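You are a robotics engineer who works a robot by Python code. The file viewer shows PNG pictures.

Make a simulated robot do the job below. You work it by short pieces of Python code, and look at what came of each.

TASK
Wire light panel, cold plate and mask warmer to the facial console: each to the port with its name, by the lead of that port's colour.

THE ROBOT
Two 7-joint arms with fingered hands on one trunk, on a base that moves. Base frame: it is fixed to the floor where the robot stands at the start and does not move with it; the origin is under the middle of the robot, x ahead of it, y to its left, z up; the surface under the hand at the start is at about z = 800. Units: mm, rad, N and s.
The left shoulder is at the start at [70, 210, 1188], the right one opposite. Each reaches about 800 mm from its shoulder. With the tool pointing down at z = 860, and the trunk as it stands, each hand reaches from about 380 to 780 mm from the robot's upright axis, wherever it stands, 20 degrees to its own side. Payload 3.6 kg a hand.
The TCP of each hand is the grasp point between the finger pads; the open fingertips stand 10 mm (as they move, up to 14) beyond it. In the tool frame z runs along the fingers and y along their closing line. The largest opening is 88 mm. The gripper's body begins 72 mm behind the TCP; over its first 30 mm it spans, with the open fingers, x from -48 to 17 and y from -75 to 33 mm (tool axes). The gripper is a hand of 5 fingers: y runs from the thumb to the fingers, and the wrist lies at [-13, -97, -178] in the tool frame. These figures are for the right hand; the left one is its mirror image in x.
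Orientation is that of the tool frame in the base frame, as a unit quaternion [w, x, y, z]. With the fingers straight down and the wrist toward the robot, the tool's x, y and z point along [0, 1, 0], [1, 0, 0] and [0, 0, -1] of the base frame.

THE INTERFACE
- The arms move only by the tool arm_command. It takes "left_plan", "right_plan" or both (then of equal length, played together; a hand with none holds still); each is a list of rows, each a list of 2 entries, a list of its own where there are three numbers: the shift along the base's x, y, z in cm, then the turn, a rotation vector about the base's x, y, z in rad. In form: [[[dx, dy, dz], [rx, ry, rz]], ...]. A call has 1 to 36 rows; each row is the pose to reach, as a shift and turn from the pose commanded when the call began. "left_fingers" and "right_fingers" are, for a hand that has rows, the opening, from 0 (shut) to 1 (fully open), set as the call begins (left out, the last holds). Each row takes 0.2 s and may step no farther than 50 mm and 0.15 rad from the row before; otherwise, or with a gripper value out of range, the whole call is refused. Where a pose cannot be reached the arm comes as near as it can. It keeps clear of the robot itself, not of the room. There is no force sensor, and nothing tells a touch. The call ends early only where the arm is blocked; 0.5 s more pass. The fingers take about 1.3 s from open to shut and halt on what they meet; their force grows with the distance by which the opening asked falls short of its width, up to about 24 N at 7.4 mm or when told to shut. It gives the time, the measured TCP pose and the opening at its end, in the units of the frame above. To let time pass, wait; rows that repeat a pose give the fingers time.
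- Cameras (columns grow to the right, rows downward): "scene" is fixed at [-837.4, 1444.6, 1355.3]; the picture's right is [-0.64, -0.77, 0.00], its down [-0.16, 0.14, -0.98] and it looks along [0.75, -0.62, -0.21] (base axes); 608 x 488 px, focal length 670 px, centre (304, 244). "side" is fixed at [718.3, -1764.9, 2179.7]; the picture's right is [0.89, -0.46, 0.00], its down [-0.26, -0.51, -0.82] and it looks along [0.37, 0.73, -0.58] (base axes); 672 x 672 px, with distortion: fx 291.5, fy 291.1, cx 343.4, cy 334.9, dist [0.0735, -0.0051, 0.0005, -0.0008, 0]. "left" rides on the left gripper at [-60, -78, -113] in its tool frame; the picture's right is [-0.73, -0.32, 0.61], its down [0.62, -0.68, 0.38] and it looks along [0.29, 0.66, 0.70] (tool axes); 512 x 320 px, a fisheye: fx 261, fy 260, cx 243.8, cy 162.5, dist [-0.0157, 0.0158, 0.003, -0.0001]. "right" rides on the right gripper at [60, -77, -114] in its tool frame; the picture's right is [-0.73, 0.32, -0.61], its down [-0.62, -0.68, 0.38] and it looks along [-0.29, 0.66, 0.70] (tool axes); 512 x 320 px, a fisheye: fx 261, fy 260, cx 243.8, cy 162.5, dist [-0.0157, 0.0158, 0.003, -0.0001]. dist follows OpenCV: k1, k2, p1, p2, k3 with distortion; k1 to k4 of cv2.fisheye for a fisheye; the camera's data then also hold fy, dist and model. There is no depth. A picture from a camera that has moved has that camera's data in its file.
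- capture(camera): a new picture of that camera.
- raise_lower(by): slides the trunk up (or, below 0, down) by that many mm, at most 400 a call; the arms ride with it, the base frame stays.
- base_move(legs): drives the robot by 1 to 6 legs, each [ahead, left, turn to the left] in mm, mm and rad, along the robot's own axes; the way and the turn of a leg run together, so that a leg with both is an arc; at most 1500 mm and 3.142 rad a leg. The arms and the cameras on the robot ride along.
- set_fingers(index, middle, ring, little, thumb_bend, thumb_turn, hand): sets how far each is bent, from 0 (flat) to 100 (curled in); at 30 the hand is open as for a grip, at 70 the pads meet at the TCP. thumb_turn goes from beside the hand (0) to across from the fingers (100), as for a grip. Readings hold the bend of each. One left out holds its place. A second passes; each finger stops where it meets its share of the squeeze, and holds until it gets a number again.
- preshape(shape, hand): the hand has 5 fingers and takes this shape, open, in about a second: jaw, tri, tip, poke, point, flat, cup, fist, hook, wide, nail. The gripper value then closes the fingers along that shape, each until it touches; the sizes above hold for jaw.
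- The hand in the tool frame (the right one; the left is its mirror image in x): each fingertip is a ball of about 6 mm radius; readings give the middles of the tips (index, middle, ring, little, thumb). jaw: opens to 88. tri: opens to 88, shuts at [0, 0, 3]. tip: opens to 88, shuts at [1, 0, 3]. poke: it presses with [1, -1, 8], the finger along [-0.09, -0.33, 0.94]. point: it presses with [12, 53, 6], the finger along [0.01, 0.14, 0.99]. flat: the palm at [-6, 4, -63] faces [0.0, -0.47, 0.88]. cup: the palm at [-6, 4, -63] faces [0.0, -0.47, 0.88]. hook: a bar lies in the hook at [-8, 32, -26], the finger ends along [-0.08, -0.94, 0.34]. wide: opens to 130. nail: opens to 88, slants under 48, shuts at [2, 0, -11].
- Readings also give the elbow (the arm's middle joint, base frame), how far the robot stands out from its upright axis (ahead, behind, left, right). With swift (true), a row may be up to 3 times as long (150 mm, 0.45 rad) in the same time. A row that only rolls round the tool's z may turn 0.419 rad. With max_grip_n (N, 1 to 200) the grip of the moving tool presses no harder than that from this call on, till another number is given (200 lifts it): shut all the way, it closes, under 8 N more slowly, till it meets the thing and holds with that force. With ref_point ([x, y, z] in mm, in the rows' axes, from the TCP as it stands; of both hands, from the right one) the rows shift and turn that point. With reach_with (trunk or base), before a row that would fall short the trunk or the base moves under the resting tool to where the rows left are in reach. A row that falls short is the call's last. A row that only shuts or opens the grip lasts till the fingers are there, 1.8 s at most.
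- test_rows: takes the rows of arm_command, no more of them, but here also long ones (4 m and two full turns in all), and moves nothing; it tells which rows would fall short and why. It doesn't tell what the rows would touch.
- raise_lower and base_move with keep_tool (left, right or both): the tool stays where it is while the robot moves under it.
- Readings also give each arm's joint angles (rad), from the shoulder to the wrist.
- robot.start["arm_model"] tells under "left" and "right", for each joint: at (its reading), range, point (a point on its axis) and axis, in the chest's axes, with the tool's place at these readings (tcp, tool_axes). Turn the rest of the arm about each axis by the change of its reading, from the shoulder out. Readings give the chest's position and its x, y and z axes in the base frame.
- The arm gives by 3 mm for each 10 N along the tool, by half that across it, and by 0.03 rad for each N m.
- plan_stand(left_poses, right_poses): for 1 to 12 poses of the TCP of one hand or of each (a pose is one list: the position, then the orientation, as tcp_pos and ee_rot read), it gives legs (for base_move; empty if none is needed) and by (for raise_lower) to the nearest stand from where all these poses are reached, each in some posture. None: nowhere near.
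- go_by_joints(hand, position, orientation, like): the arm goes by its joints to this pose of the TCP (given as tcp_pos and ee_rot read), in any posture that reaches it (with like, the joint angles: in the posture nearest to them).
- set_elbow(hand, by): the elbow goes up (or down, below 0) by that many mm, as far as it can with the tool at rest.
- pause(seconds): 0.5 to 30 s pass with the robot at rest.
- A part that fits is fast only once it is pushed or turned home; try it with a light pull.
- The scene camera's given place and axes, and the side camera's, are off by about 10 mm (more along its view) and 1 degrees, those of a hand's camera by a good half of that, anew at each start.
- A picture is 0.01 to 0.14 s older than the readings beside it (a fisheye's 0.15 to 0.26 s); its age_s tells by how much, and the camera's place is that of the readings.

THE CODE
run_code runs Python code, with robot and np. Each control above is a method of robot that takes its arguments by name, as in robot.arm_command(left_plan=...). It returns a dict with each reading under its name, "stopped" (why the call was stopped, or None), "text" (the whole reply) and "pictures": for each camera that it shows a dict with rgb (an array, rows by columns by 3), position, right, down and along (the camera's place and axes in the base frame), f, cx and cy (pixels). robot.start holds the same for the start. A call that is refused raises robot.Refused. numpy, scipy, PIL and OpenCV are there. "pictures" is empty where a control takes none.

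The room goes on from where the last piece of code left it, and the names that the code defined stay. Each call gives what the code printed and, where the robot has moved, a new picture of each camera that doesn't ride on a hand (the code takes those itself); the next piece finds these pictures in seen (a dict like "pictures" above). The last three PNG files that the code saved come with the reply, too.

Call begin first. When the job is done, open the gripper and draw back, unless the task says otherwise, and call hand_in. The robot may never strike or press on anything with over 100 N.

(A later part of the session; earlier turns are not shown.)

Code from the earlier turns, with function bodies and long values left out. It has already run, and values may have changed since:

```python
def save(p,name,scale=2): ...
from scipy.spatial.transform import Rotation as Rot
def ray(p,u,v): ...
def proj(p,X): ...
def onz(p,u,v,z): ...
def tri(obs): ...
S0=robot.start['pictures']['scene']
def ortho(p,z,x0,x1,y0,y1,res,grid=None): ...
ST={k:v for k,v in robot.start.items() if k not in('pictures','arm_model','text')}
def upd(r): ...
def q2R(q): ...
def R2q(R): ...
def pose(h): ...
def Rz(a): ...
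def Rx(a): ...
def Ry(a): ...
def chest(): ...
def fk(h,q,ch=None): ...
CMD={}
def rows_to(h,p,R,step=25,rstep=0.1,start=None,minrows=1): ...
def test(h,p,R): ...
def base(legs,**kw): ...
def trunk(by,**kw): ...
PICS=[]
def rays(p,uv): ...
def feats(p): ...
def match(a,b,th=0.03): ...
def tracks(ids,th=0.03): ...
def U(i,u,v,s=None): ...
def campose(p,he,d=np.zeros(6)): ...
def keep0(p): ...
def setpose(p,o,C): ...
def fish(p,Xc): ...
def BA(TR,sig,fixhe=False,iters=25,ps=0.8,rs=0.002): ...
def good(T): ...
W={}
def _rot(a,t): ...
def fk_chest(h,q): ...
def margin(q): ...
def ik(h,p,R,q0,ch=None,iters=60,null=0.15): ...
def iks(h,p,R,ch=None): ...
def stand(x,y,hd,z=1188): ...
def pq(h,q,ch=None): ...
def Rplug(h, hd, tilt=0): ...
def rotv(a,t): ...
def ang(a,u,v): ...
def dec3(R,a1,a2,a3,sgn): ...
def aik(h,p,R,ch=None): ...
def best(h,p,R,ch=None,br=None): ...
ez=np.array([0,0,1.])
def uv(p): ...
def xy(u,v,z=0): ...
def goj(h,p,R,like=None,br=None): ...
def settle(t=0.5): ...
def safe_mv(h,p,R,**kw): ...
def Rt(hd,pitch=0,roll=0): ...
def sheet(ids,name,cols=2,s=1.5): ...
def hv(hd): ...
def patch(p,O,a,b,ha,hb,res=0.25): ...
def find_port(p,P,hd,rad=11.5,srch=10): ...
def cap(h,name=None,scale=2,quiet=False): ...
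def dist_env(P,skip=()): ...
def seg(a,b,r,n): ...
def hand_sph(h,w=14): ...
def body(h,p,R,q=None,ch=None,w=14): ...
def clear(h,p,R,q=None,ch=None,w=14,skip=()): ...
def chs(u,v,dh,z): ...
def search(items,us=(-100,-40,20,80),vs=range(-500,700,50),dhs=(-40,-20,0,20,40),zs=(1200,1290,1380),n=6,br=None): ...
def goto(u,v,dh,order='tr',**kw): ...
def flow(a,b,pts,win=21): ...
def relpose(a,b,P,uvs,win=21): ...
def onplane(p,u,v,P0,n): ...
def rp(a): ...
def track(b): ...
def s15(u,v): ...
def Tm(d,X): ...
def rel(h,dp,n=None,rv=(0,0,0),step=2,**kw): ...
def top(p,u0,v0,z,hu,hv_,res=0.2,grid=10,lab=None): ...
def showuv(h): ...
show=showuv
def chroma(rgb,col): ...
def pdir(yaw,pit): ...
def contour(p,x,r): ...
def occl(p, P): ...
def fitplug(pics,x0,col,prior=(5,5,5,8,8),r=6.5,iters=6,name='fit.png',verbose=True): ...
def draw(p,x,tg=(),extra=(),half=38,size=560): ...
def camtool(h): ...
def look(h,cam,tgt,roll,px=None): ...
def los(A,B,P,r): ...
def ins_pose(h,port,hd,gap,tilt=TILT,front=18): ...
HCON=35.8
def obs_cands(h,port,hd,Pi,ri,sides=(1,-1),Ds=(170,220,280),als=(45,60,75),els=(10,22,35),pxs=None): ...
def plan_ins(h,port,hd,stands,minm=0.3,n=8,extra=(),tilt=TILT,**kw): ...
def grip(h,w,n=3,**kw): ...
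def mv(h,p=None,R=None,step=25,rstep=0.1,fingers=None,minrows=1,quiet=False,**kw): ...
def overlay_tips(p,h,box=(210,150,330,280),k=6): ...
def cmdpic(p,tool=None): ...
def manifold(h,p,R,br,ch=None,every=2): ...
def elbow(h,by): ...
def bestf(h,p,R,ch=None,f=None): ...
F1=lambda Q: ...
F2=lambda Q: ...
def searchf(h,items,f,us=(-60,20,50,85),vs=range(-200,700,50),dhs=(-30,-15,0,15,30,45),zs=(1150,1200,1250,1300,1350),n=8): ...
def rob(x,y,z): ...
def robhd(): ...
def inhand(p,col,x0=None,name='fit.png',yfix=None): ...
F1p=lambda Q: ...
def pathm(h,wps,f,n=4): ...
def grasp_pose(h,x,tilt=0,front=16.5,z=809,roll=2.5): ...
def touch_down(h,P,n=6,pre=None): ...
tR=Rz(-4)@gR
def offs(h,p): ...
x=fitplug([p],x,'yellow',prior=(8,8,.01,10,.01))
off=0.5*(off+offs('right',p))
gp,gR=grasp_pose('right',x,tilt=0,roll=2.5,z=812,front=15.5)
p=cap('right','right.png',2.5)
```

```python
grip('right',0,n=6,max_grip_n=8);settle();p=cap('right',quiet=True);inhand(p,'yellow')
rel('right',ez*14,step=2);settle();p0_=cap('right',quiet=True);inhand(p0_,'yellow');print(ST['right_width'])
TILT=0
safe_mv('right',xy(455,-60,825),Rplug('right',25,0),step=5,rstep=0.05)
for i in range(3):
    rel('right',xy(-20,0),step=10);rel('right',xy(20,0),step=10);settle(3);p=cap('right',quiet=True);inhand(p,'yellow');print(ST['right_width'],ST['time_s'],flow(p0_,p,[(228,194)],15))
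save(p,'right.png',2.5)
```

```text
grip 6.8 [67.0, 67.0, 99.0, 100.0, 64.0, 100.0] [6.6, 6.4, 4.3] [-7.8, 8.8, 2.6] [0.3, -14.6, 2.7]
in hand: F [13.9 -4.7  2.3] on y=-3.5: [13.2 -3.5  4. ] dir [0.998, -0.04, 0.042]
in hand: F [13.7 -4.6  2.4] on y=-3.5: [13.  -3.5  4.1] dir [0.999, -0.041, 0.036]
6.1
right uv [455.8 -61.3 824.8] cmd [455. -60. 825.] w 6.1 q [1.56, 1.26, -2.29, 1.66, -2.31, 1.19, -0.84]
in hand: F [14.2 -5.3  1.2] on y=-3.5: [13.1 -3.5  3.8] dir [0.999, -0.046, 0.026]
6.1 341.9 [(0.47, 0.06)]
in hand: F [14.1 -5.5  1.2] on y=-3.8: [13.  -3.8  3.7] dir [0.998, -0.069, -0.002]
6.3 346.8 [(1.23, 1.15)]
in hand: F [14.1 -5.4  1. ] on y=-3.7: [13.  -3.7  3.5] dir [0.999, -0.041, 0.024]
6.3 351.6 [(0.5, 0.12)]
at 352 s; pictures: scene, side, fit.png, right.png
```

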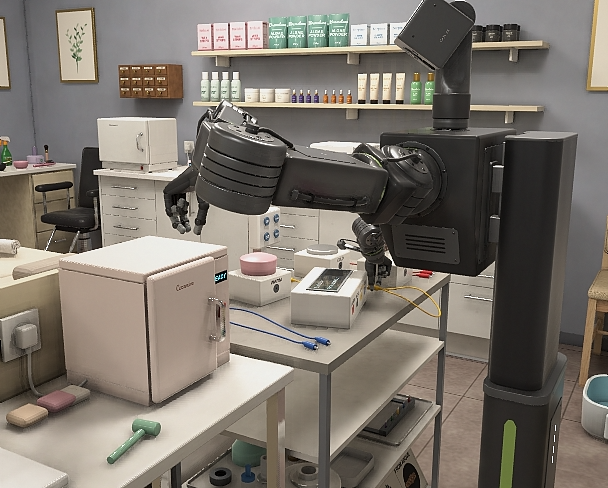

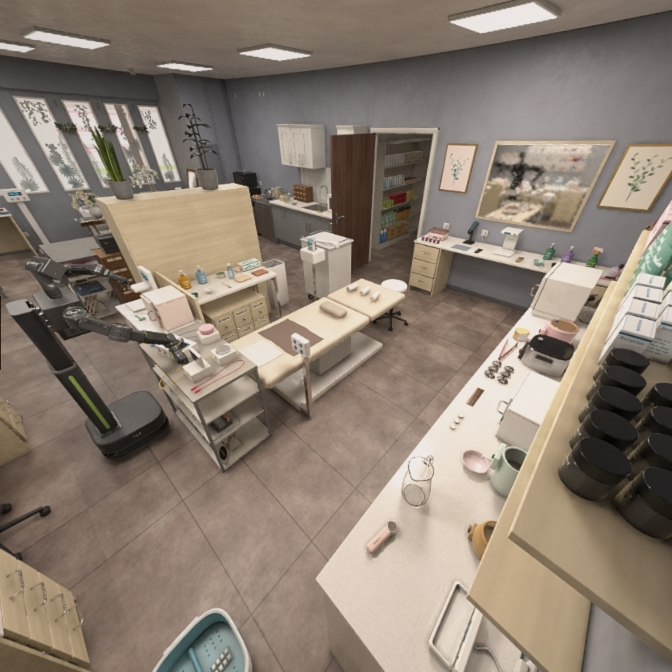

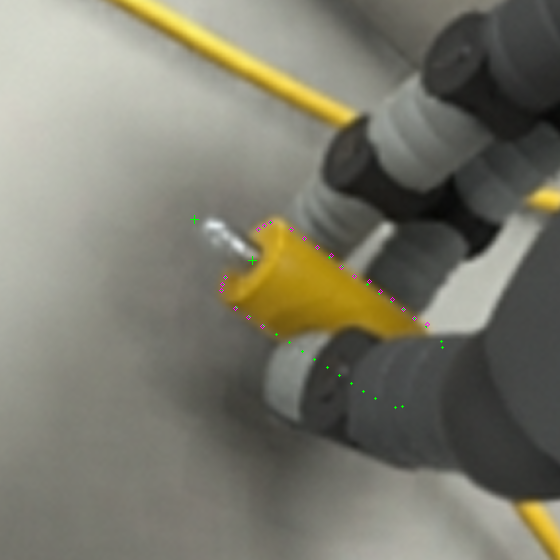

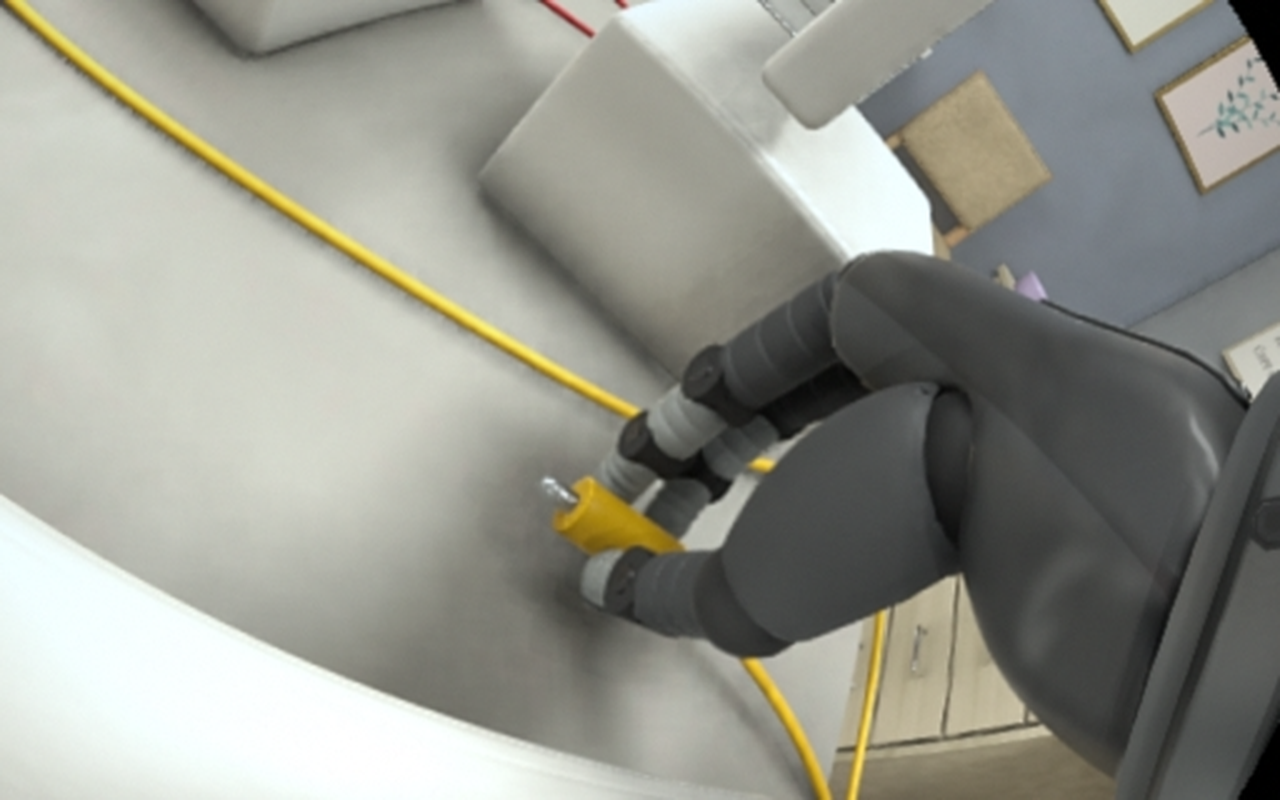

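```python
TILT=4
def Rg(h,hd,tilt=4,roll=2.5):
    return Rot.from_rotvec(hv(hd)*np.radians(roll)*(-1 if h=='right' else 1)).as_matrix()@Rplug(h,hd,tilt)
c0=CMD['right'][0].copy()
mv('right',[c0[0],c0[1],813.5],Rg('right',15,0),step=2,rstep=0.04)
grip('right',16,n=3);settle();p=cap('right',quiet=True);inhand(p,'yellow')
mv('right',CMD['right'][0]-hv(15)*3.5+ez*0.5,Rg('right',15,4),step=1,rstep=0.03);settle()
p=cap('right','right.png',2.5);x=fitplug([p],list(CMD['right'][0][:2]+hv(15)[:2]*17)+[806.5,15,0],'yellow',prior=(8,8,.01,10,.01))
t=p['position']-CMD['right'][1]@camtool('right')[0];print('F in tool',CMD['right'][1].T@(x[:3]-t),uv(t))
```

```text
right uv [454.2 -58.9 813.2] cmd [455.  -60.  813.5] w 6.3 q [1.47, 1.18, -2.23, 1.59, -2.24, 1.28, -0.71]
grip 15.6 [62.0, 63.0, 96.0, 97.0, 63.0, 100.0] [7.5, 13.9, 3.4] [-6.8, 14.0, 2.7] [-0.1, -14.8, 3.3]
in hand: F [13.9 -1.6  1.6] on y=-0.4: [13.2 -0.4  3.3] dir [0.97, 0.244, 0.013]
right uv [452.2 -61.  814. ] cmd [451.5 -59.6 814. ] w 15.6 q [1.46, 1.22, -2.23, 1.64, -2.32, 1.26, -0.62]
pic 98 right [470.5 204.1 921.1]
plug F uv [464.3 -64.5 806.5] yaw 2.2 pitch -0.0 r 7.06 n [21] rms 0.34
F in tool [13.5  2.9  8.6] [450.7 -59.8 814. ]
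at 357 s; pictures: scene, side, right.png, fit.png
```

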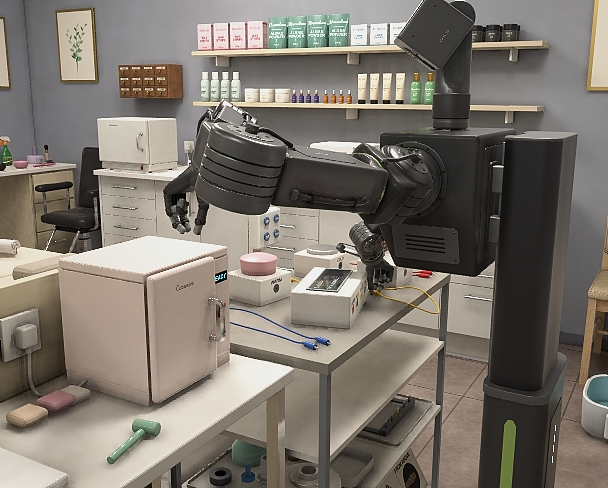

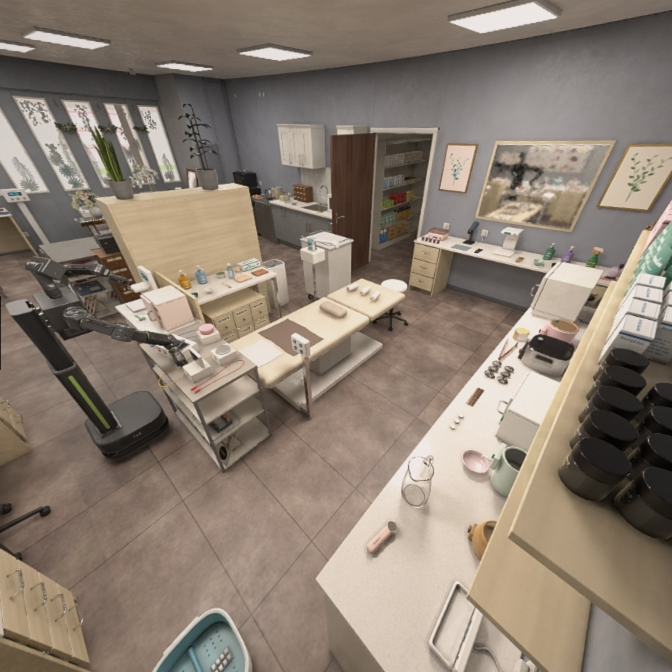

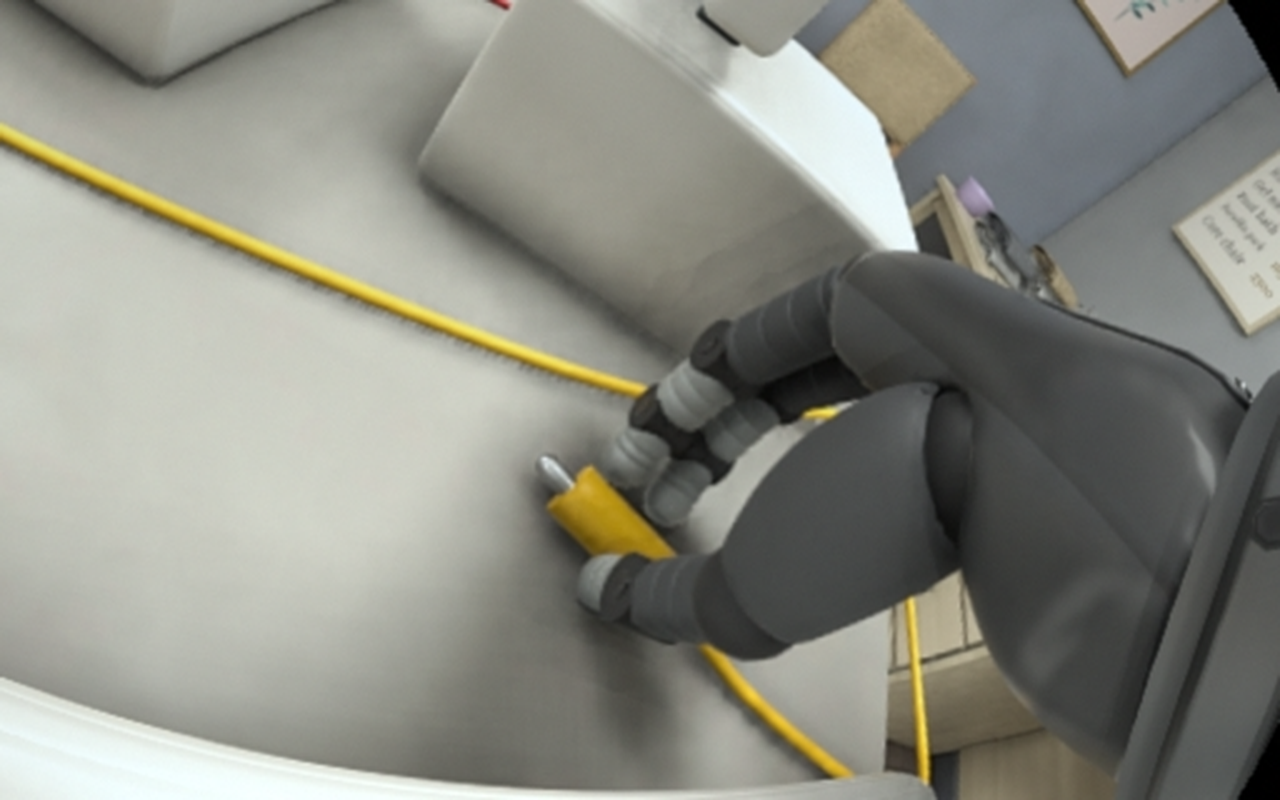

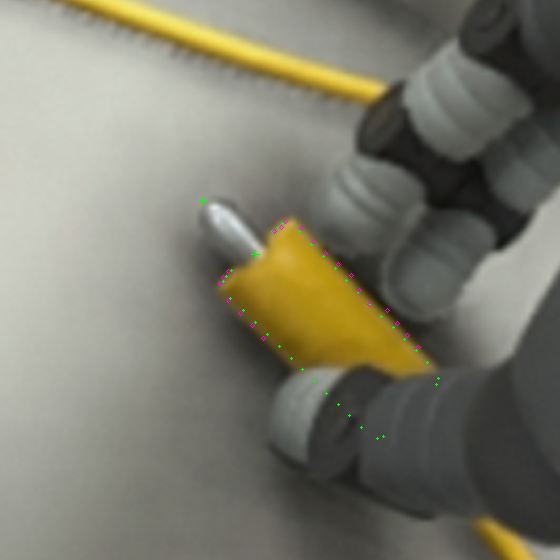

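```python
def pick(h,x,col,front=16.5,tilt=4,hover=12,dz=0,w=26,check=True):
    off=np.zeros(3)
    for k,zz in enumerate((hover,hover)):
        settle();p=cap(h,quiet=True);x=fitplug([p],x,col,prior=(8,8,.01,10,.01));o=offs(h,p);off=o if k==0 else 0.5*(off+o)
        gR=Rg(h,x[3],tilt);gp=x[:3]-hv(x[3])*front;gp[2]=812
        if k==0:
            print(clear(h,gp,gR,w=w,skip=('table',)))
            if not safe_mv(h,gp+off+ez*hover,gR,step=5,rstep=0.06,quiet=True):raise RuntimeError('reach')
    print('off',uv(off))
    if not safe_mv(h,gp+off,gR,step=3,quiet=True):raise RuntimeError('reach')
    settle();touch_down(h,x[:3]+hv(x[3])*3,n=5);p=cap(h,h+'.png',2.5,quiet=True)
    x=fitplug([p],x,col,prior=(8,8,.01,10,.01));t=p['position']-CMD[h][1]@camtool(h)[0];print('F in tool',CMD[h][1].T@(x[:3]-t),uv(t))
    return x
grip('right',28,n=3);rel('right',ez*10,step=3)
x=pick('right',x,'yellow')
```

```text
grip 26.9 [57.0, 57.0, 95.0, 96.0, 58.0, 100.0] [6.8, 20.0, 3.1] [-7.5, 19.9, 3.1] [0.6, -21.2, 2.5]
plug F uv [467.8 -60.4 806.5] yaw -0.1 pitch -0.0 r 6.77 n [24] rms 0.17
[(-1.0, 'console', 30), (33.0, 'light', 4), (47.0, 'panel', 4)]
plug F uv [467.7 -59.4 806.5] yaw 0.1 pitch 0.0 r 6.76 n [28] rms 0.08
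off [-0.2  0.7  0.9]
 cmd z 811.9 read 811.8 moved 2.00 (1.34, -1.92)
 cmd z 810.9 read 810.9 moved 0.63 (0.41, -0.64)
 cmd z 809.9 read 810.8 moved 0.64 (1.11, 0.25)
 cmd z 808.9 read 809.8 moved 0.62 (1.24, 0.47)
 cmd z 807.9 read 811.2 moved -0.73 (-0.78, 0.34)
plug F uv [466.6 -59.1 806.5] yaw 0.8 pitch 0.0 r 6.96 n [31] rms 0.21
F in tool [15.3 -0.7  6. ] [451.8 -53.8 811.5]
at 369 s; pictures: scene, side, right.png, fit.png
```

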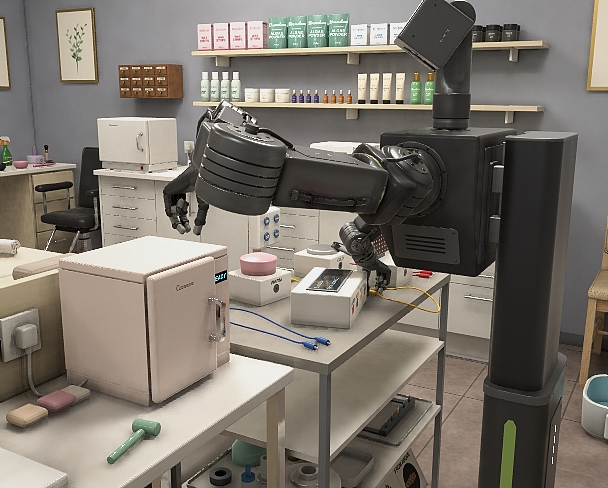

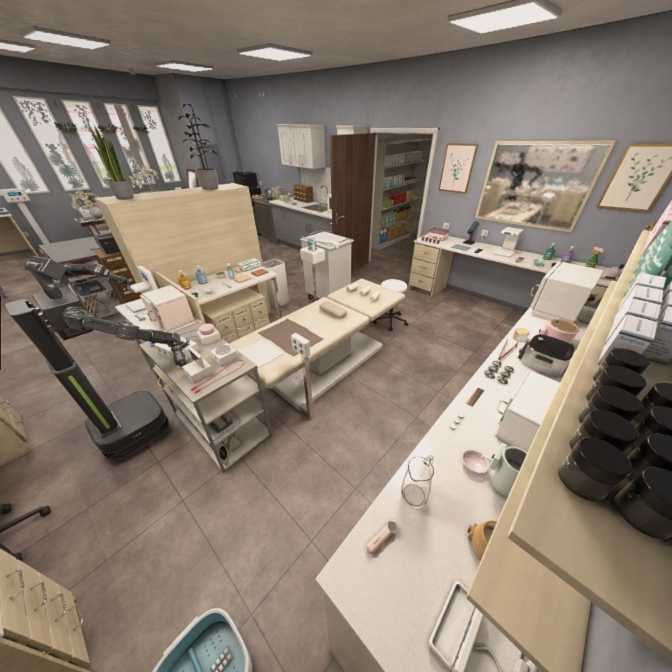

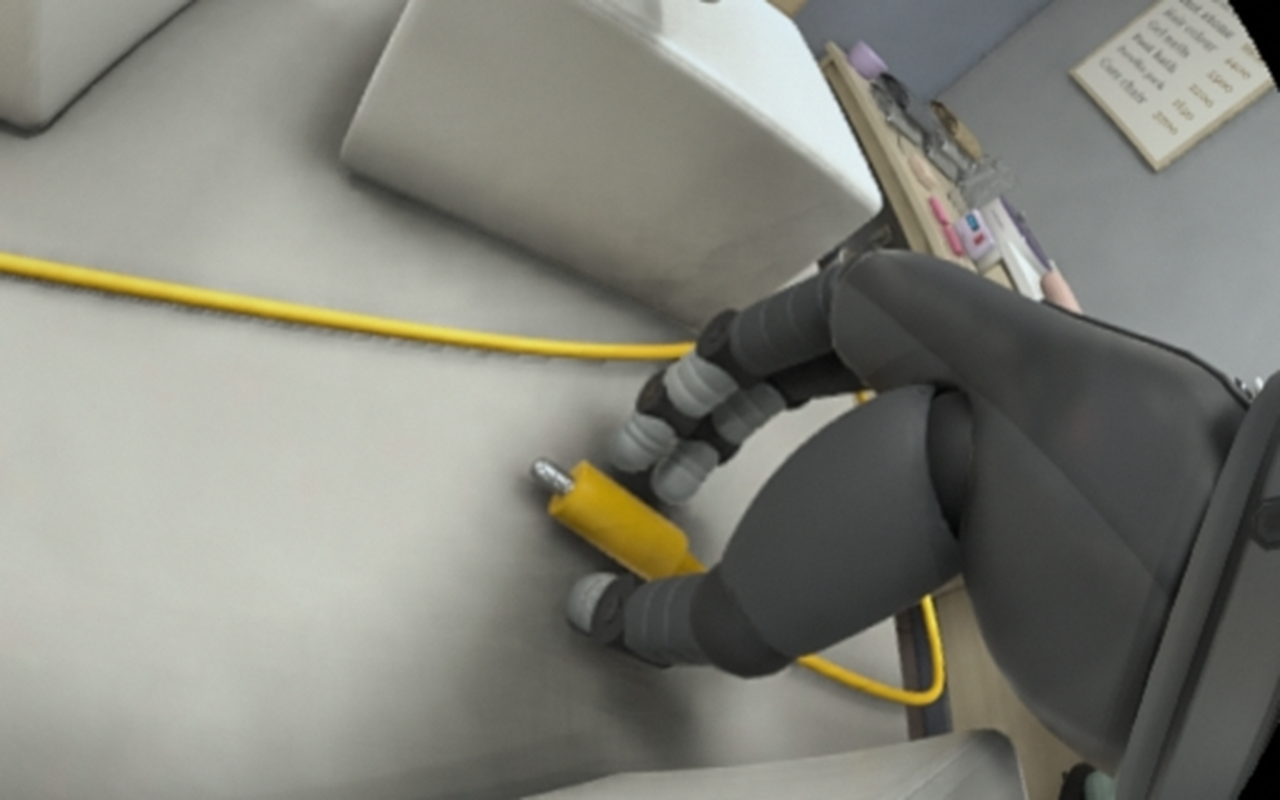

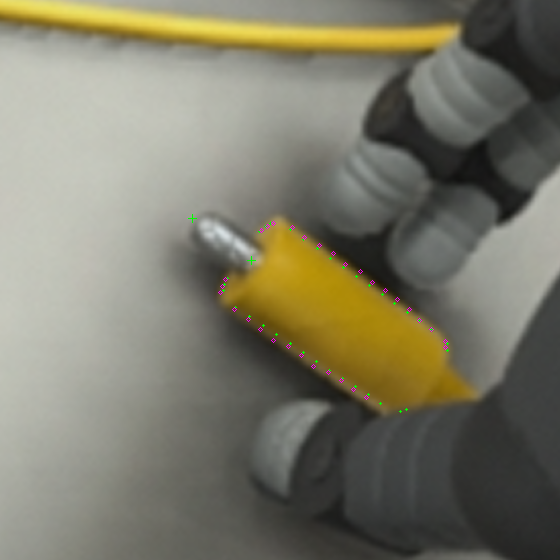

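```python
rel('right',ez*2,step=1)
grip('right',0,n=6,max_grip_n=8);settle();p=cap('right',quiet=True);inhand(p,'yellow')
rel('right',ez*16,step=2);settle();p0_=cap('right',quiet=True);inhand(p0_,'yellow');print(ST['right_width'])
safe_mv('right',xy(450,-60,830),Rg('right',30),step=5,rstep=0.05);settle(3);p=cap('right','right.png',2.5,quiet=True);inhand(p,'yellow');print(ST['right_width'],ST['right_fingertips'])
pathm('right',[(450,-60,830,30,47,468,-1,1222),(450,-60,830,30,47,468,-1,1300),(450,-60,830,30,20,560,-15,1300),(390,-20,845,36,20,560,-15,1300),(390,-20,845,36,0,660,-35,1300),(380,70,845,36,0,660,-35,1300)],F1p)
```

```text
grip 7.5 [68.0, 69.0, 100.0, 100.0, 63.0, 100.0] [7.4, 6.7, 3.8] [-7.6, 7.1, 3.4] [0.3, -14.1, 3.5]
in hand: F [16.  -4.3  2.6] on y=-3.6: [15.6 -3.6  3.6] dir [0.999, 0.002, 0.052]
in hand: F [14.3 -3.9  5.2] on y=-3.9: [14.3 -3.9  5.3] dir [0.996, -0.087, 0.01]
6.5
right uv [449.4 -60.1 829.1] cmd [450. -60. 830.] w 7.2 q [1.5, 1.34, -2.23, 1.76, -2.51, 1.18, -0.8]
in hand: F [15.5 -4.6  3. ] on y=-2.9: [14.5 -2.8  5.5] dir [0.998, -0.024, 0.054]
7.1 [[7.4, 7.4, 2.3], [-8.0, 8.0, 3.0], [-20.2, -3.7, -54.5], [-31.2, -4.2, -58.8], [0.2, -13.4, 3.1]]
(450, -60, 830, 30, 47, 468, -1, 1300) [0.25, 0.28, 0.35, 0.37, 0.35]
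(450, -60, 830, 30, 20, 560, -15, 1300) [0.35, 0.42, 0.46, 0.52, 0.58]
(390, -20, 845, 36, 20, 560, -15, 1300) [0.58, 0.53, 0.48, 0.43, 0.38]
(390, -20, 845, 36, 0, 660, -35, 1300) [0.38, 0.45, 0.54, 0.54, -1.0]
(380, 70, 845, 36, 0, 660, -35, 1300) [-1.0, -1.0, 0.47, 0.61, 0.56]
at 381 s; pictures: scene, side, right.png, fit.png
```

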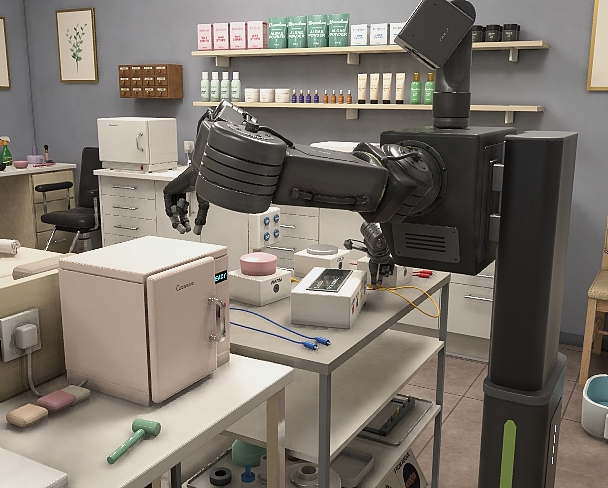

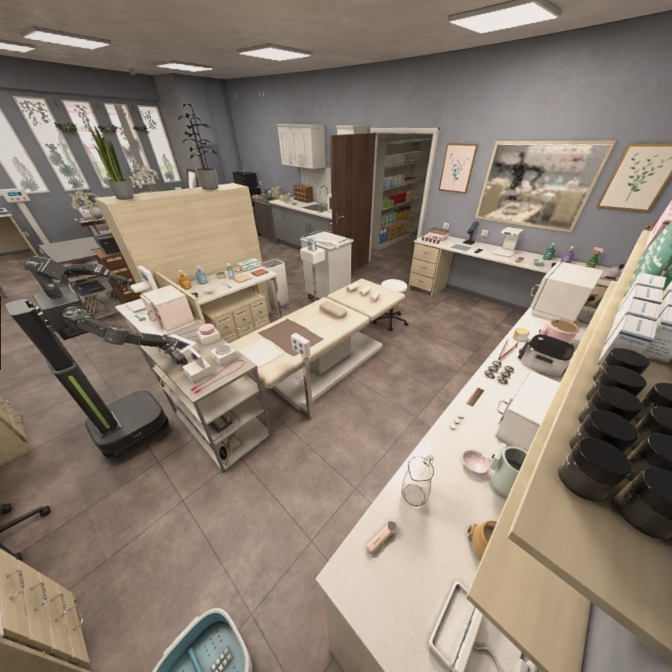

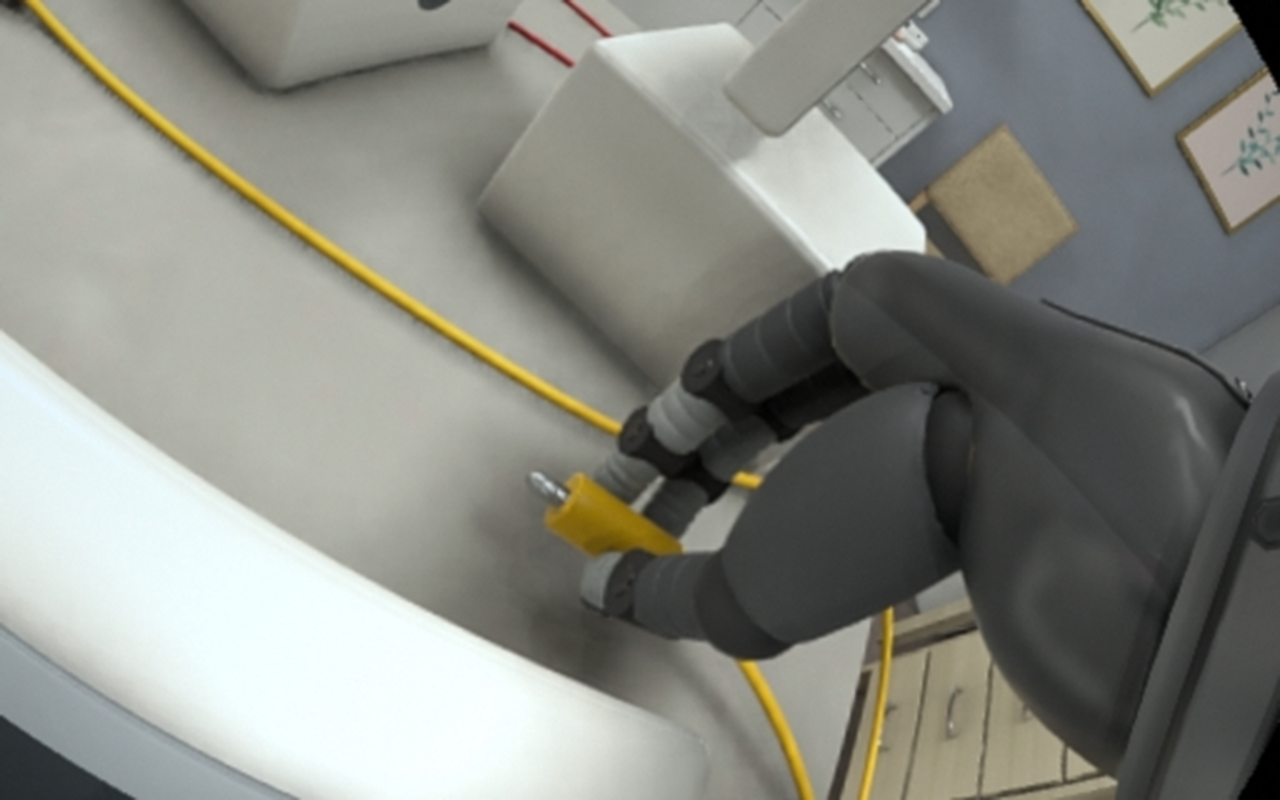

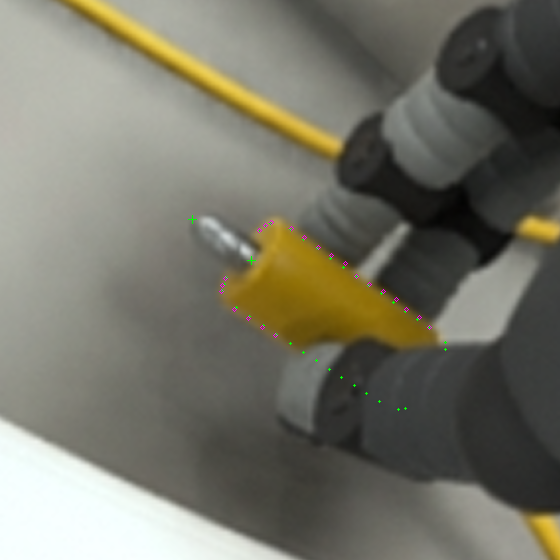

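```python
def chk(h,col):
    settle();p=cap(h,quiet=True);x=inhand(p,col);print('   width',ST[h+'_width'])
    if ST[h+'_width']<4.5:save(p,h+'.png',2.5);raise RuntimeError('grip changed')
    return p
trunk(78,keep_tool='right');show('right')
goto(25,560,-15,keep_tool='right');show('right');chk('right','yellow')
safe_mv('right',xy(395,-45,846),Rg('right',HCON),step=8)
safe_mv('right',xy(372,60,846),Rg('right',HCON),step=8);chk('right','yellow')
goto(0,660,-35,keep_tool='right');show('right');show('left');p=chk('right','yellow');save(p,'right.png',2.5)
```

```text
trunk None [-125.1, 454.9, 1301.5]
right uv [448.7 -61.3 829.2] cmd None w 7.2 q [1.24, 1.16, -2.21, 1.53, -2.55, 1.02, -0.62]
base None [-182.0, 531.6, 0.114]
 at uv [ 25.5 561.3] dh -14.968281135508615
right uv [446.7 -61.8 829.9] cmd None w 7.2 q [1.22, 0.76, -2.15, 0.94, -2.27, 0.77, -1.07]
in hand: F [15.9 -4.5  3. ] on y=-3.1: [15.  -3.1  5. ] dir [0.999, -0.021, 0.04]
   width 7.2
right uv [393.6 -45.2 846.4] cmd [395. -45. 846.] w 7.3 q [1.31, 0.99, -2.19, 1.34, -2.52, 0.83, -0.95]
right uv [370.6  58.9 845.4] cmd [372.  60. 846.] w 7.2 q [1.3, 0.99, -2.2, 1.7, -2.66, 1.13, -0.7]
in hand: F [15.9 -4.5  2.4] on y=-3.4: [15.2 -3.4  4.1] dir [0.999, -0.01, 0.043]
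   width 7.2
base None [-242.6, 611.7, -0.237]
 at uv [ -1.5 658. ] dh -35.07909974460051
right uv [369.8  58.3 846.1] cmd None w 7.3 q [1.27, 0.44, -2.11, 0.97, -2.36, 0.81, -1.21]
left uv [ 499.   628.6 1203.6] cmd None w 13.0 q [2.19, 1.37, -1.9, 2.4, 1.29, -1.33, 1.06]
in hand: F [15.6 -4.2  2.4] on y=-2.9: [14.9 -2.9  4.2] dir [1.0, -0.016, 0.017]
   width 7.3
at 400 s; pictures: scene, side, fit.png, right.png
```

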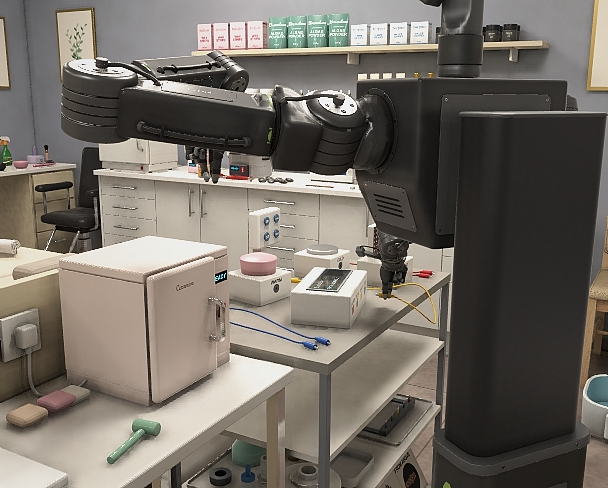

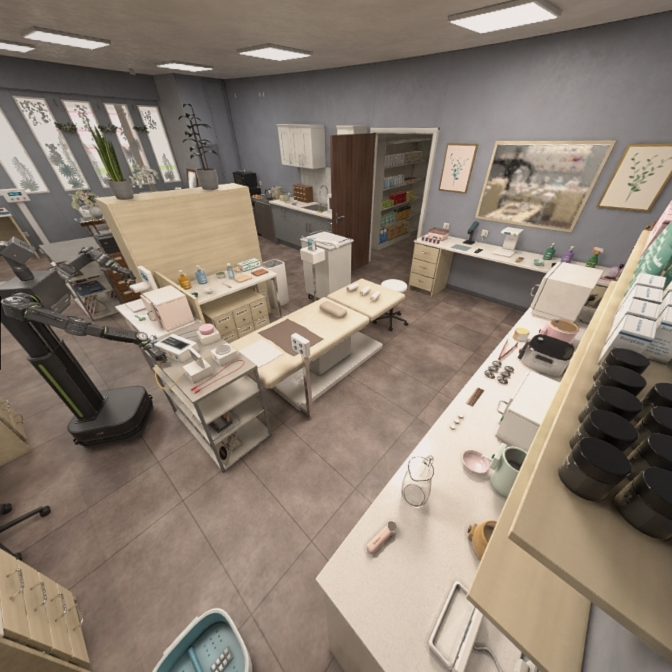

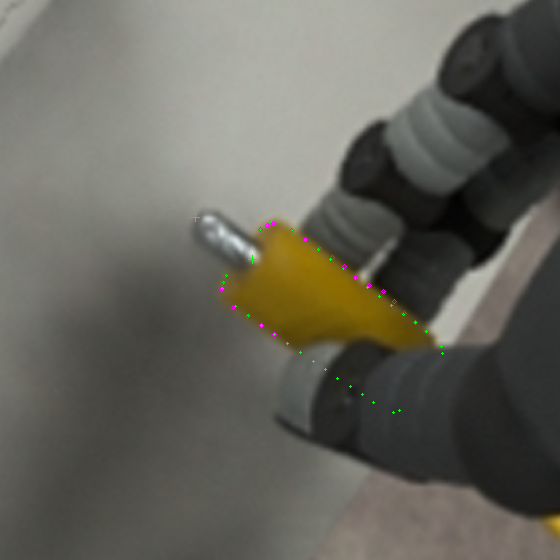

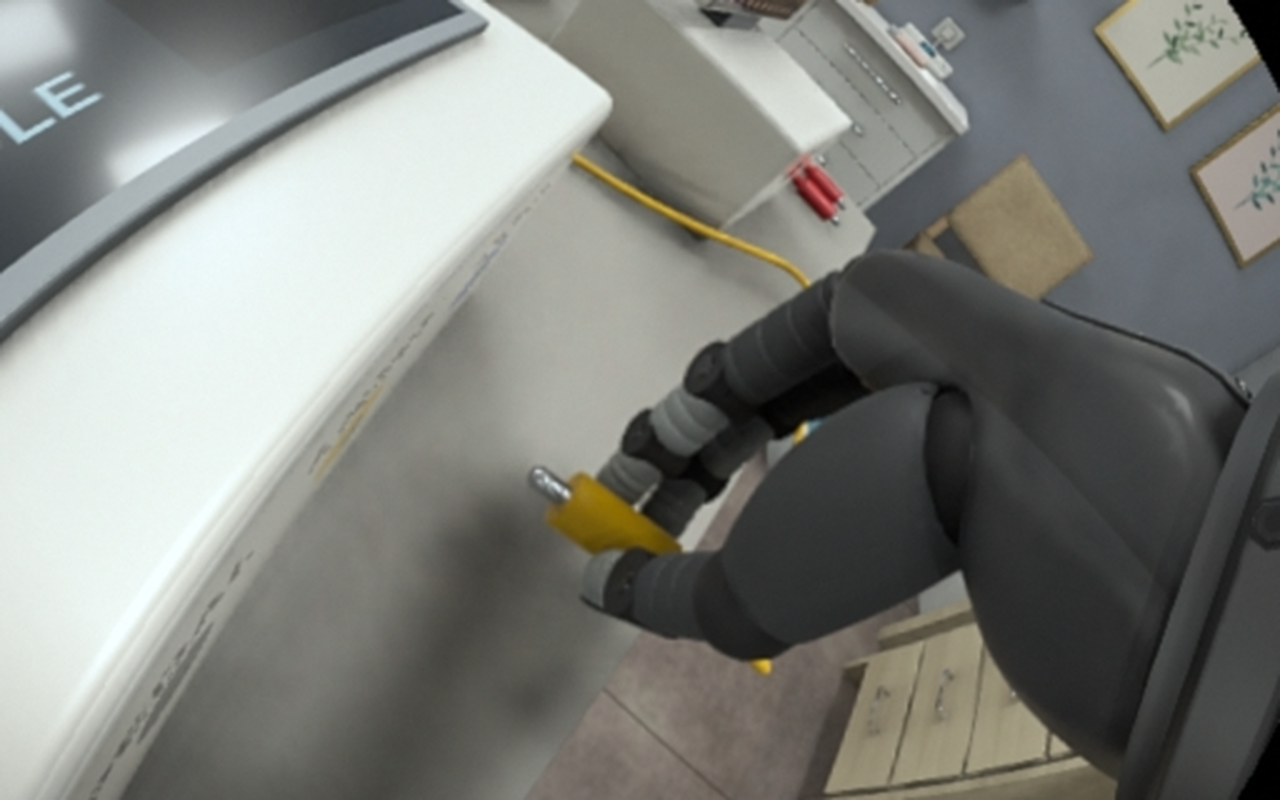

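```python
def obs_here(h,port,hd,n=12,**kw):
    o='left' if h=='right' else 'right';p,R=ins_pose(h,port,hd,14,TILT);Pi,ri=body(h,p,R)
    C=obs_cands(o,port,hd,Pi,ri,**kw);PA,rA=body(h,p,R,np.array(ST[h+'_joint angles']));res=[]
    for key,po,Ro in C:
        Q,M,EL=aik(o,po,Ro)
        if not len(M) or M[0]<0.12:continue
        qo=Q[0];PB,rB=body(o,po,Ro,qo)
        c1=(np.linalg.norm(PA[:,None]-PB[None],axis=2)-rA[:,None]-rB[None]).min();c2=min((v-rB).min() for v in dist_env(PB).values())
        if c1<30 or c2<20:continue
        res.append((min(M[0],0.35)-key[1]/1000-abs(key[2]-58)/300-key[3]/400,key,po,Ro,qo,M[0],c1,c2))
    res.sort(key=lambda r:-r[0])
    for i,r in enumerate(res[:n]):print(i,'%.2f'%r[0],r[1],uv(r[2]),r[4].round(1).tolist(),'m %.2f clear %d %d'%r[5:])
    return res
OBS=obs_here('right',W['cYel'],HCON,sides=(1,),Ds=(200,240,280,320),als=(50,60,70),els=(10,20,30))
```

```text
rejected [0, 0, 436, 452]
0 0.00 (1, 280, 70, 10, 20, (420, 170)) [392.  245.4 936.5] [0.5, 0.0, -1.4, 1.0, 1.6, 1.0, -1.4] m 0.40 clear 37 32
1 -0.02 (1, 280, 70, 20, 0, (420, 170)) [414.8 248.  937.5] [0.6, 0.0, -1.3, 1.2, 2.0, 1.0, -1.4] m 0.44 clear 36 33
2 -0.03 (1, 320, 60, 20, 300, (340, 80)) [304.  264.9 835.2] [0.4, -0.0, -1.3, 1.2, -0.6, -1.1, 2.3] m 0.35 clear 112 27
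3 -0.03 (1, 320, 60, 10, 340, (340, 80)) [340.8 285.6 838.3] [0.4, -0.1, -1.2, 1.1, 2.1, 1.1, -1.3] m 0.32 clear 117 21
4 -0.04 (1, 320, 70, 10, 0, (340, 80)) [385.1 297.8 865.8] [0.4, 0.1, -1.2, 1.3, -1.0, -0.9, 1.4] m 0.48 clear 101 32
5 -0.04 (1, 320, 70, 10, 0, (420, 170)) [384.2 292.9 919.3] [0.3, 0.0, -1.1, 1.2, 1.4, 0.9, -1.2] m 0.44 clear 87 49
6 -0.04 (1, 320, 70, 10, 20, (340, 80)) [386.1 292.3 894.3] [0.4, 0.0, -1.2, 1.3, 2.1, 1.0, -2.1] m 0.45 clear 85 28
7 -0.04 (1, 320, 70, 10, 20, (420, 170)) [369.8 277.9 943.4] [0.4, 0.1, -1.3, 1.3, -1.6, -0.9, 1.6] m 0.48 clear 60 56
8 -0.04 (1, 320, 70, 10, 40, (340, 80)) [378.7 281.7 920.3] [0.4, 0.0, -1.2, 1.3, 2.0, 1.0, -2.4] m 0.41 clear 66 36
9 -0.04 (1, 320, 70, 10, 40, (420, 170)) [348.7 260.1 959.3] [0.5, 0.1, -1.4, 1.3, 1.6, 0.9, -1.9] m 0.50 clear 45 70
10 -0.04 (1, 320, 70, 10, 60, (340, 80)) [363.9 267.3 940.7] [0.5, -0.0, -1.3, 1.3, -1.2, -1.0, 0.5] m 0.36 clear 43 52
11 -0.04 (1, 320, 70, 10, 100, (420, 170)) [272.6 211.4 944.2] [0.6, -0.0, -1.5, 1.3, -1.2, -0.6, 0.1] m 0.38 clear 43 101
at 400 s; pictures: none, as the robot has not moved
```

```python
def test_path(h,wps):
    p0,R0_=CMD.get(h,pose(h));rows=[]
    for p,R in wps:rows.append([list(map(float,(np.array(p)-p0)/10)),list(map(float,Rot.from_matrix(R@R0_.T).as_rotvec()))])
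    return robot.test_rows(**{h+'_plan':rows})['text'].split('\n')[0][:260]
for i in(0,5,7,9,11):
    _,key,po,Ro=OBS[i][:4];cam=po+Ro@camtool('left')[0];b=(cam-W['cYel']);b/=np.linalg.norm(b)
    print(i,uv(cam),'wrist',uv(po+Ro@[13,-97,-178]),np.degrees(np.linalg.norm(Rot.from_matrix(Ro@pose('left')[1].T).as_rotvec())).round(),test_path('left',[(xy(480,480,1150),pose('left')[1]),(po+xy(40,90,110),Ro),(po,Ro)]))
```

```text
0 [270.6 318.  888.3] wrist [269.8 407.  921.9] 75.0 left hand would fall short: row 2, 3 (row 2: joint 3, 6 at its end (1 is at the shoulder); short by 85.0 mm and 0.611 rad; another posture of the arm reaches the last pose; with reach_with the robot looks for a place from which the rows are in reach)
5 [248.4 350.6 895.2] wrist [249.1 444.4 911. ] 65.0 left hand would fall short: row 2, 3 (row 2: joint 3, 6 at its end (1 is at the shoulder); short by 82.0 mm and 0.559 rad; another posture of the arm reaches the last pose; with reach_with the robot looks for a place from which the rows are in reach)
7 [248.4 350.6 895.2] wrist [247.6 439.5 928.9] 75.0 left hand would fall short: row 2, 3 (row 2: joint 3, 6 at its end (1 is at the shoulder); short by 82.0 mm and 0.646 rad; another posture of the arm reaches the last pose; with reach_with the robot looks for a place from which the rows are in reach)
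9 [248.4 350.6 895.2] wrist [240.9 431.7 944.3] 87.0 left hand would fall short: row 2, 3 (row 2: joint 3, 6 at its end (1 is at the shoulder); short by 89.0 mm and 0.768 rad; another posture of the arm reaches the last pose; with reach_with the robot looks for a place from which the rows are in reach)
11 [248.4 350.6 895.2] wrist [200.4 400.6 960.3] 134.0 left hand would fall short: row 2, 3 (row 2: joint 3, 6 at its end (1 is at the shoulder); short by 119.0 mm and 1.082 rad; another posture of the arm reaches the last pose; with reach_with the robot looks for a place from which the rows are in reach)
at 400 s; pictures: scene, side
```

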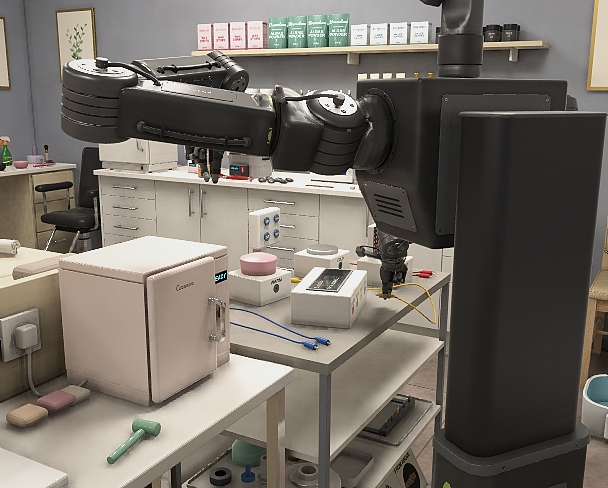

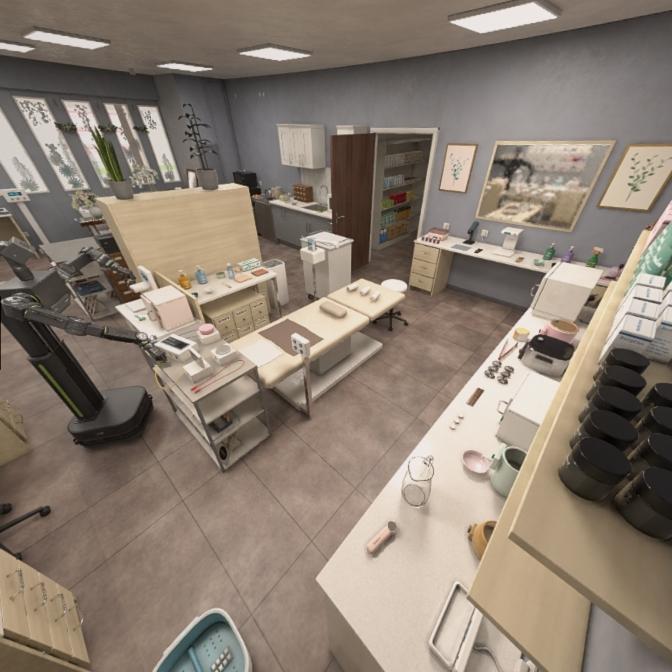

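```python
def jpath(h,qa,qb,n=20):
    o='left' if h=='right' else 'right';PA,rA=body(o,*pose(o),np.array(ST[o+'_joint angles']));c1=c2=1e9;T_=[]
    for t in np.linspace(0,1,n):
        q=qa*(1-t)+qb*t;p,R,_,_=fk(h,q);P,r=body(h,p,R,q);T_.append(p)
        c1=min(c1,(np.linalg.norm(PA[:,None]-P[None],axis=2)-rA[:,None]-r[None]).min());c2=min(c2,min((v-r).min() for v in dist_env(P).values()))
    T_=np.array(T_);d=T_[-1]-T_[0];L=np.linalg.norm(d);d/=max(L,1e-6);s=np.clip((T_-T_[0])@d,0,L)
    return round(c1),round(c2),round(np.linalg.norm(T_-T_[0]-s[:,None]*d,axis=1).max()),round(min(T_[0,2],T_[-1,2])-T_[:,2].min())
def jopts(h,p,R,minm=0.15,n=4):
    qa=np.array(ST[h+'_joint angles']);Q,M,EL=aik(h,p,R);k=M>minm;Q=Q[k];M=M[k];o=np.argsort(np.abs(Q-qa).sum(1)-3*M)[:n]
    for i in o:print('   ',Q[i].round(2).tolist(),'m %.2f'%M[i],'arm,env,dev,sink',jpath(h,qa,Q[i]))
    return Q[o]
for i in(0,5,7,9):
    _,key,po,Ro=OBS[i][:4];print(i,uv(po+xy(0,60,70)));jopts('left',po+xy(0,60,70),Ro,n=2)
```

```text
0 [ 392.   305.4 1006.5]
    [0.76, 0.3, -1.65, 1.61, -1.16, -1.22, 1.48] m 0.19 arm,env,dev,sink (96, 12, 157, 0)
    [0.69, 0.3, -1.56, 1.61, -1.22, -1.15, 1.45] m 0.26 arm,env,dev,sink (96, 9, 155, 0)
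5 [384.2 352.9 989.3]
    [0.51, 0.37, -1.46, 1.72, -1.28, -1.22, 1.69] m 0.19 arm,env,dev,sink (145, 1, 147, 0)
    [0.43, 0.36, -1.36, 1.72, -1.33, -1.15, 1.67] m 0.27 arm,env,dev,sink (145, 7, 146, 0)
7 [ 369.8  337.9 1013.4]
    [0.67, 0.37, -1.61, 1.76, -1.22, -1.23, 1.39] m 0.18 arm,env,dev,sink (123, 7, 148, 0)
    [0.58, 0.37, -1.51, 1.76, -1.27, -1.16, 1.36] m 0.26 arm,env,dev,sink (123, 8, 146, 0)
9 [ 348.7  320.1 1029.3]
    [0.82, 0.34, -1.76, 1.79, -1.13, -1.23, 1.08] m 0.19 arm,env,dev,sink (96, 11, 149, 0)
    [0.74, 0.35, -1.66, 1.79, -1.18, -1.15, 1.04] m 0.26 arm,env,dev,sink (96, 10, 148, 0)
at 400 s; pictures: none, as the robot has not moved
```

```python
_,key,po,Ro=OBS[7][:4]
R1=Rot.from_rotvec(0.5*Rot.from_matrix(Ro@pose('left')[1].T).as_rotvec()).as_matrix()@pose('left')[1]
print(test_path('left',[(xy(470,430,1150),R1)]))
safe_mv('left',xy(470,430,1150),R1)
qs=jopts('left',po+xy(0,60,70),Ro,minm=0.25,n=3)
```

```text
every row is in reach
left uv [ 470.7  429.4 1147.6] cmd [ 470.  430. 1150.] w 13.0 q [1.81, 0.68, -2.04, 2.34, 0.21, -1.42, 1.69]
    [0.51, 0.37, -1.42, 1.78, -1.31, -1.09, 1.33] m 0.33 arm,env,dev,sink (121, 6, 53, 0)
    [0.43, 0.36, -1.33, 1.78, -1.36, -1.01, 1.31] m 0.41 arm,env,dev,sink (119, 6, 61, 0)
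    [0.35, 0.33, -1.23, 1.78, -1.42, -0.92, 1.29] m 0.49 arm,env,dev,sink (116, 6, 72, 0)
at 403 s; pictures: scene, side
```

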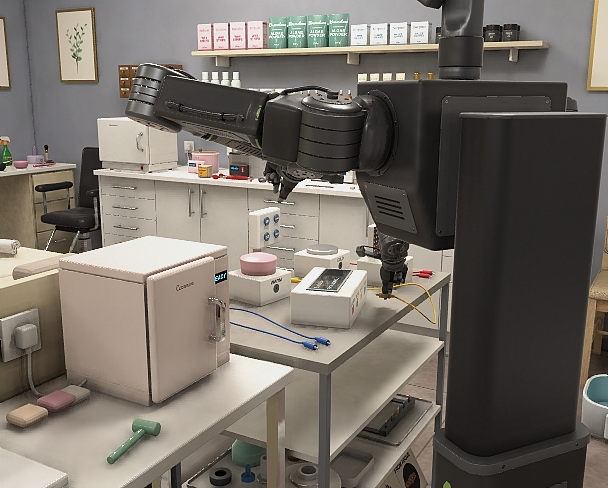

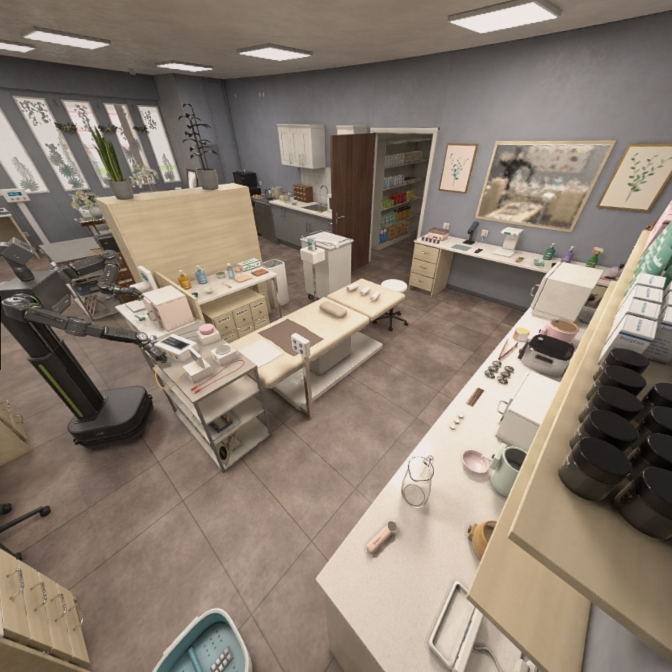

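```python
for n,a,b in[('top corner',(228,247),(355,186)),('bottom corner',(229,360),(246,424)),('handle top',(222,301),(238,138)),('handle bottom',(222,339),(228,222))]:
    X,e=tri([(S0,*a),(PICS[30],b[0]/2.5,b[1]/2.5)]);print(n,uv(X),e)
qa=np.array(ST['left_joint angles'])
for t in np.linspace(0,1,6):
    q=qa*(1-t)+qs[0]*t;p,R,pts,_=fk('left',q);print(uv(p),uv(pts[5]),uv(pts[3]),clear('left',p,R,q)[0])
```

```text
top corner [ 564.3  502.3 1040.3] [8.5 8.5]
bottom corner [565.8 506.5 787.1] [7.8 7.8]
handle top [511.5 595.3 953. ] [11.6 11.6]
handle bottom [516.7 597.9 874.2] [7.4 7.4]
[ 468.1  430.3 1148.7] [ 336.   552.1 1243.1] [ 482.5  783.4 1346.4] (96.0, 'cabinet', 12)
[ 450.2  378.7 1130. ] [ 330.3  527.  1199.4] [ 484.6  760.9 1283.7] (108.0, 'cabinet', 32)
[ 430.2  343.8 1110. ] [ 318.4  507.7 1152.5] [ 472.3  748.2 1216.9] (87.0, 'cabinet', 40)
[ 411.3  326.3 1085.9] [ 300.8  495.7 1103.1] [ 444.9  745.8 1151.2] (32.0, 'cabinet', 43)
[ 392.5  325.  1054.3] [ 277.6  492.2 1051.6] [ 403.1  753.5 1091.7] (8.0, 'cabinet', 43)
[ 369.9  337.9 1013.3] [247.6 499.1 998.5] [ 348.6  770.1 1043.5] (56.0, 'cabinet', 43)
at 403 s; pictures: none, as the robot has not moved
```

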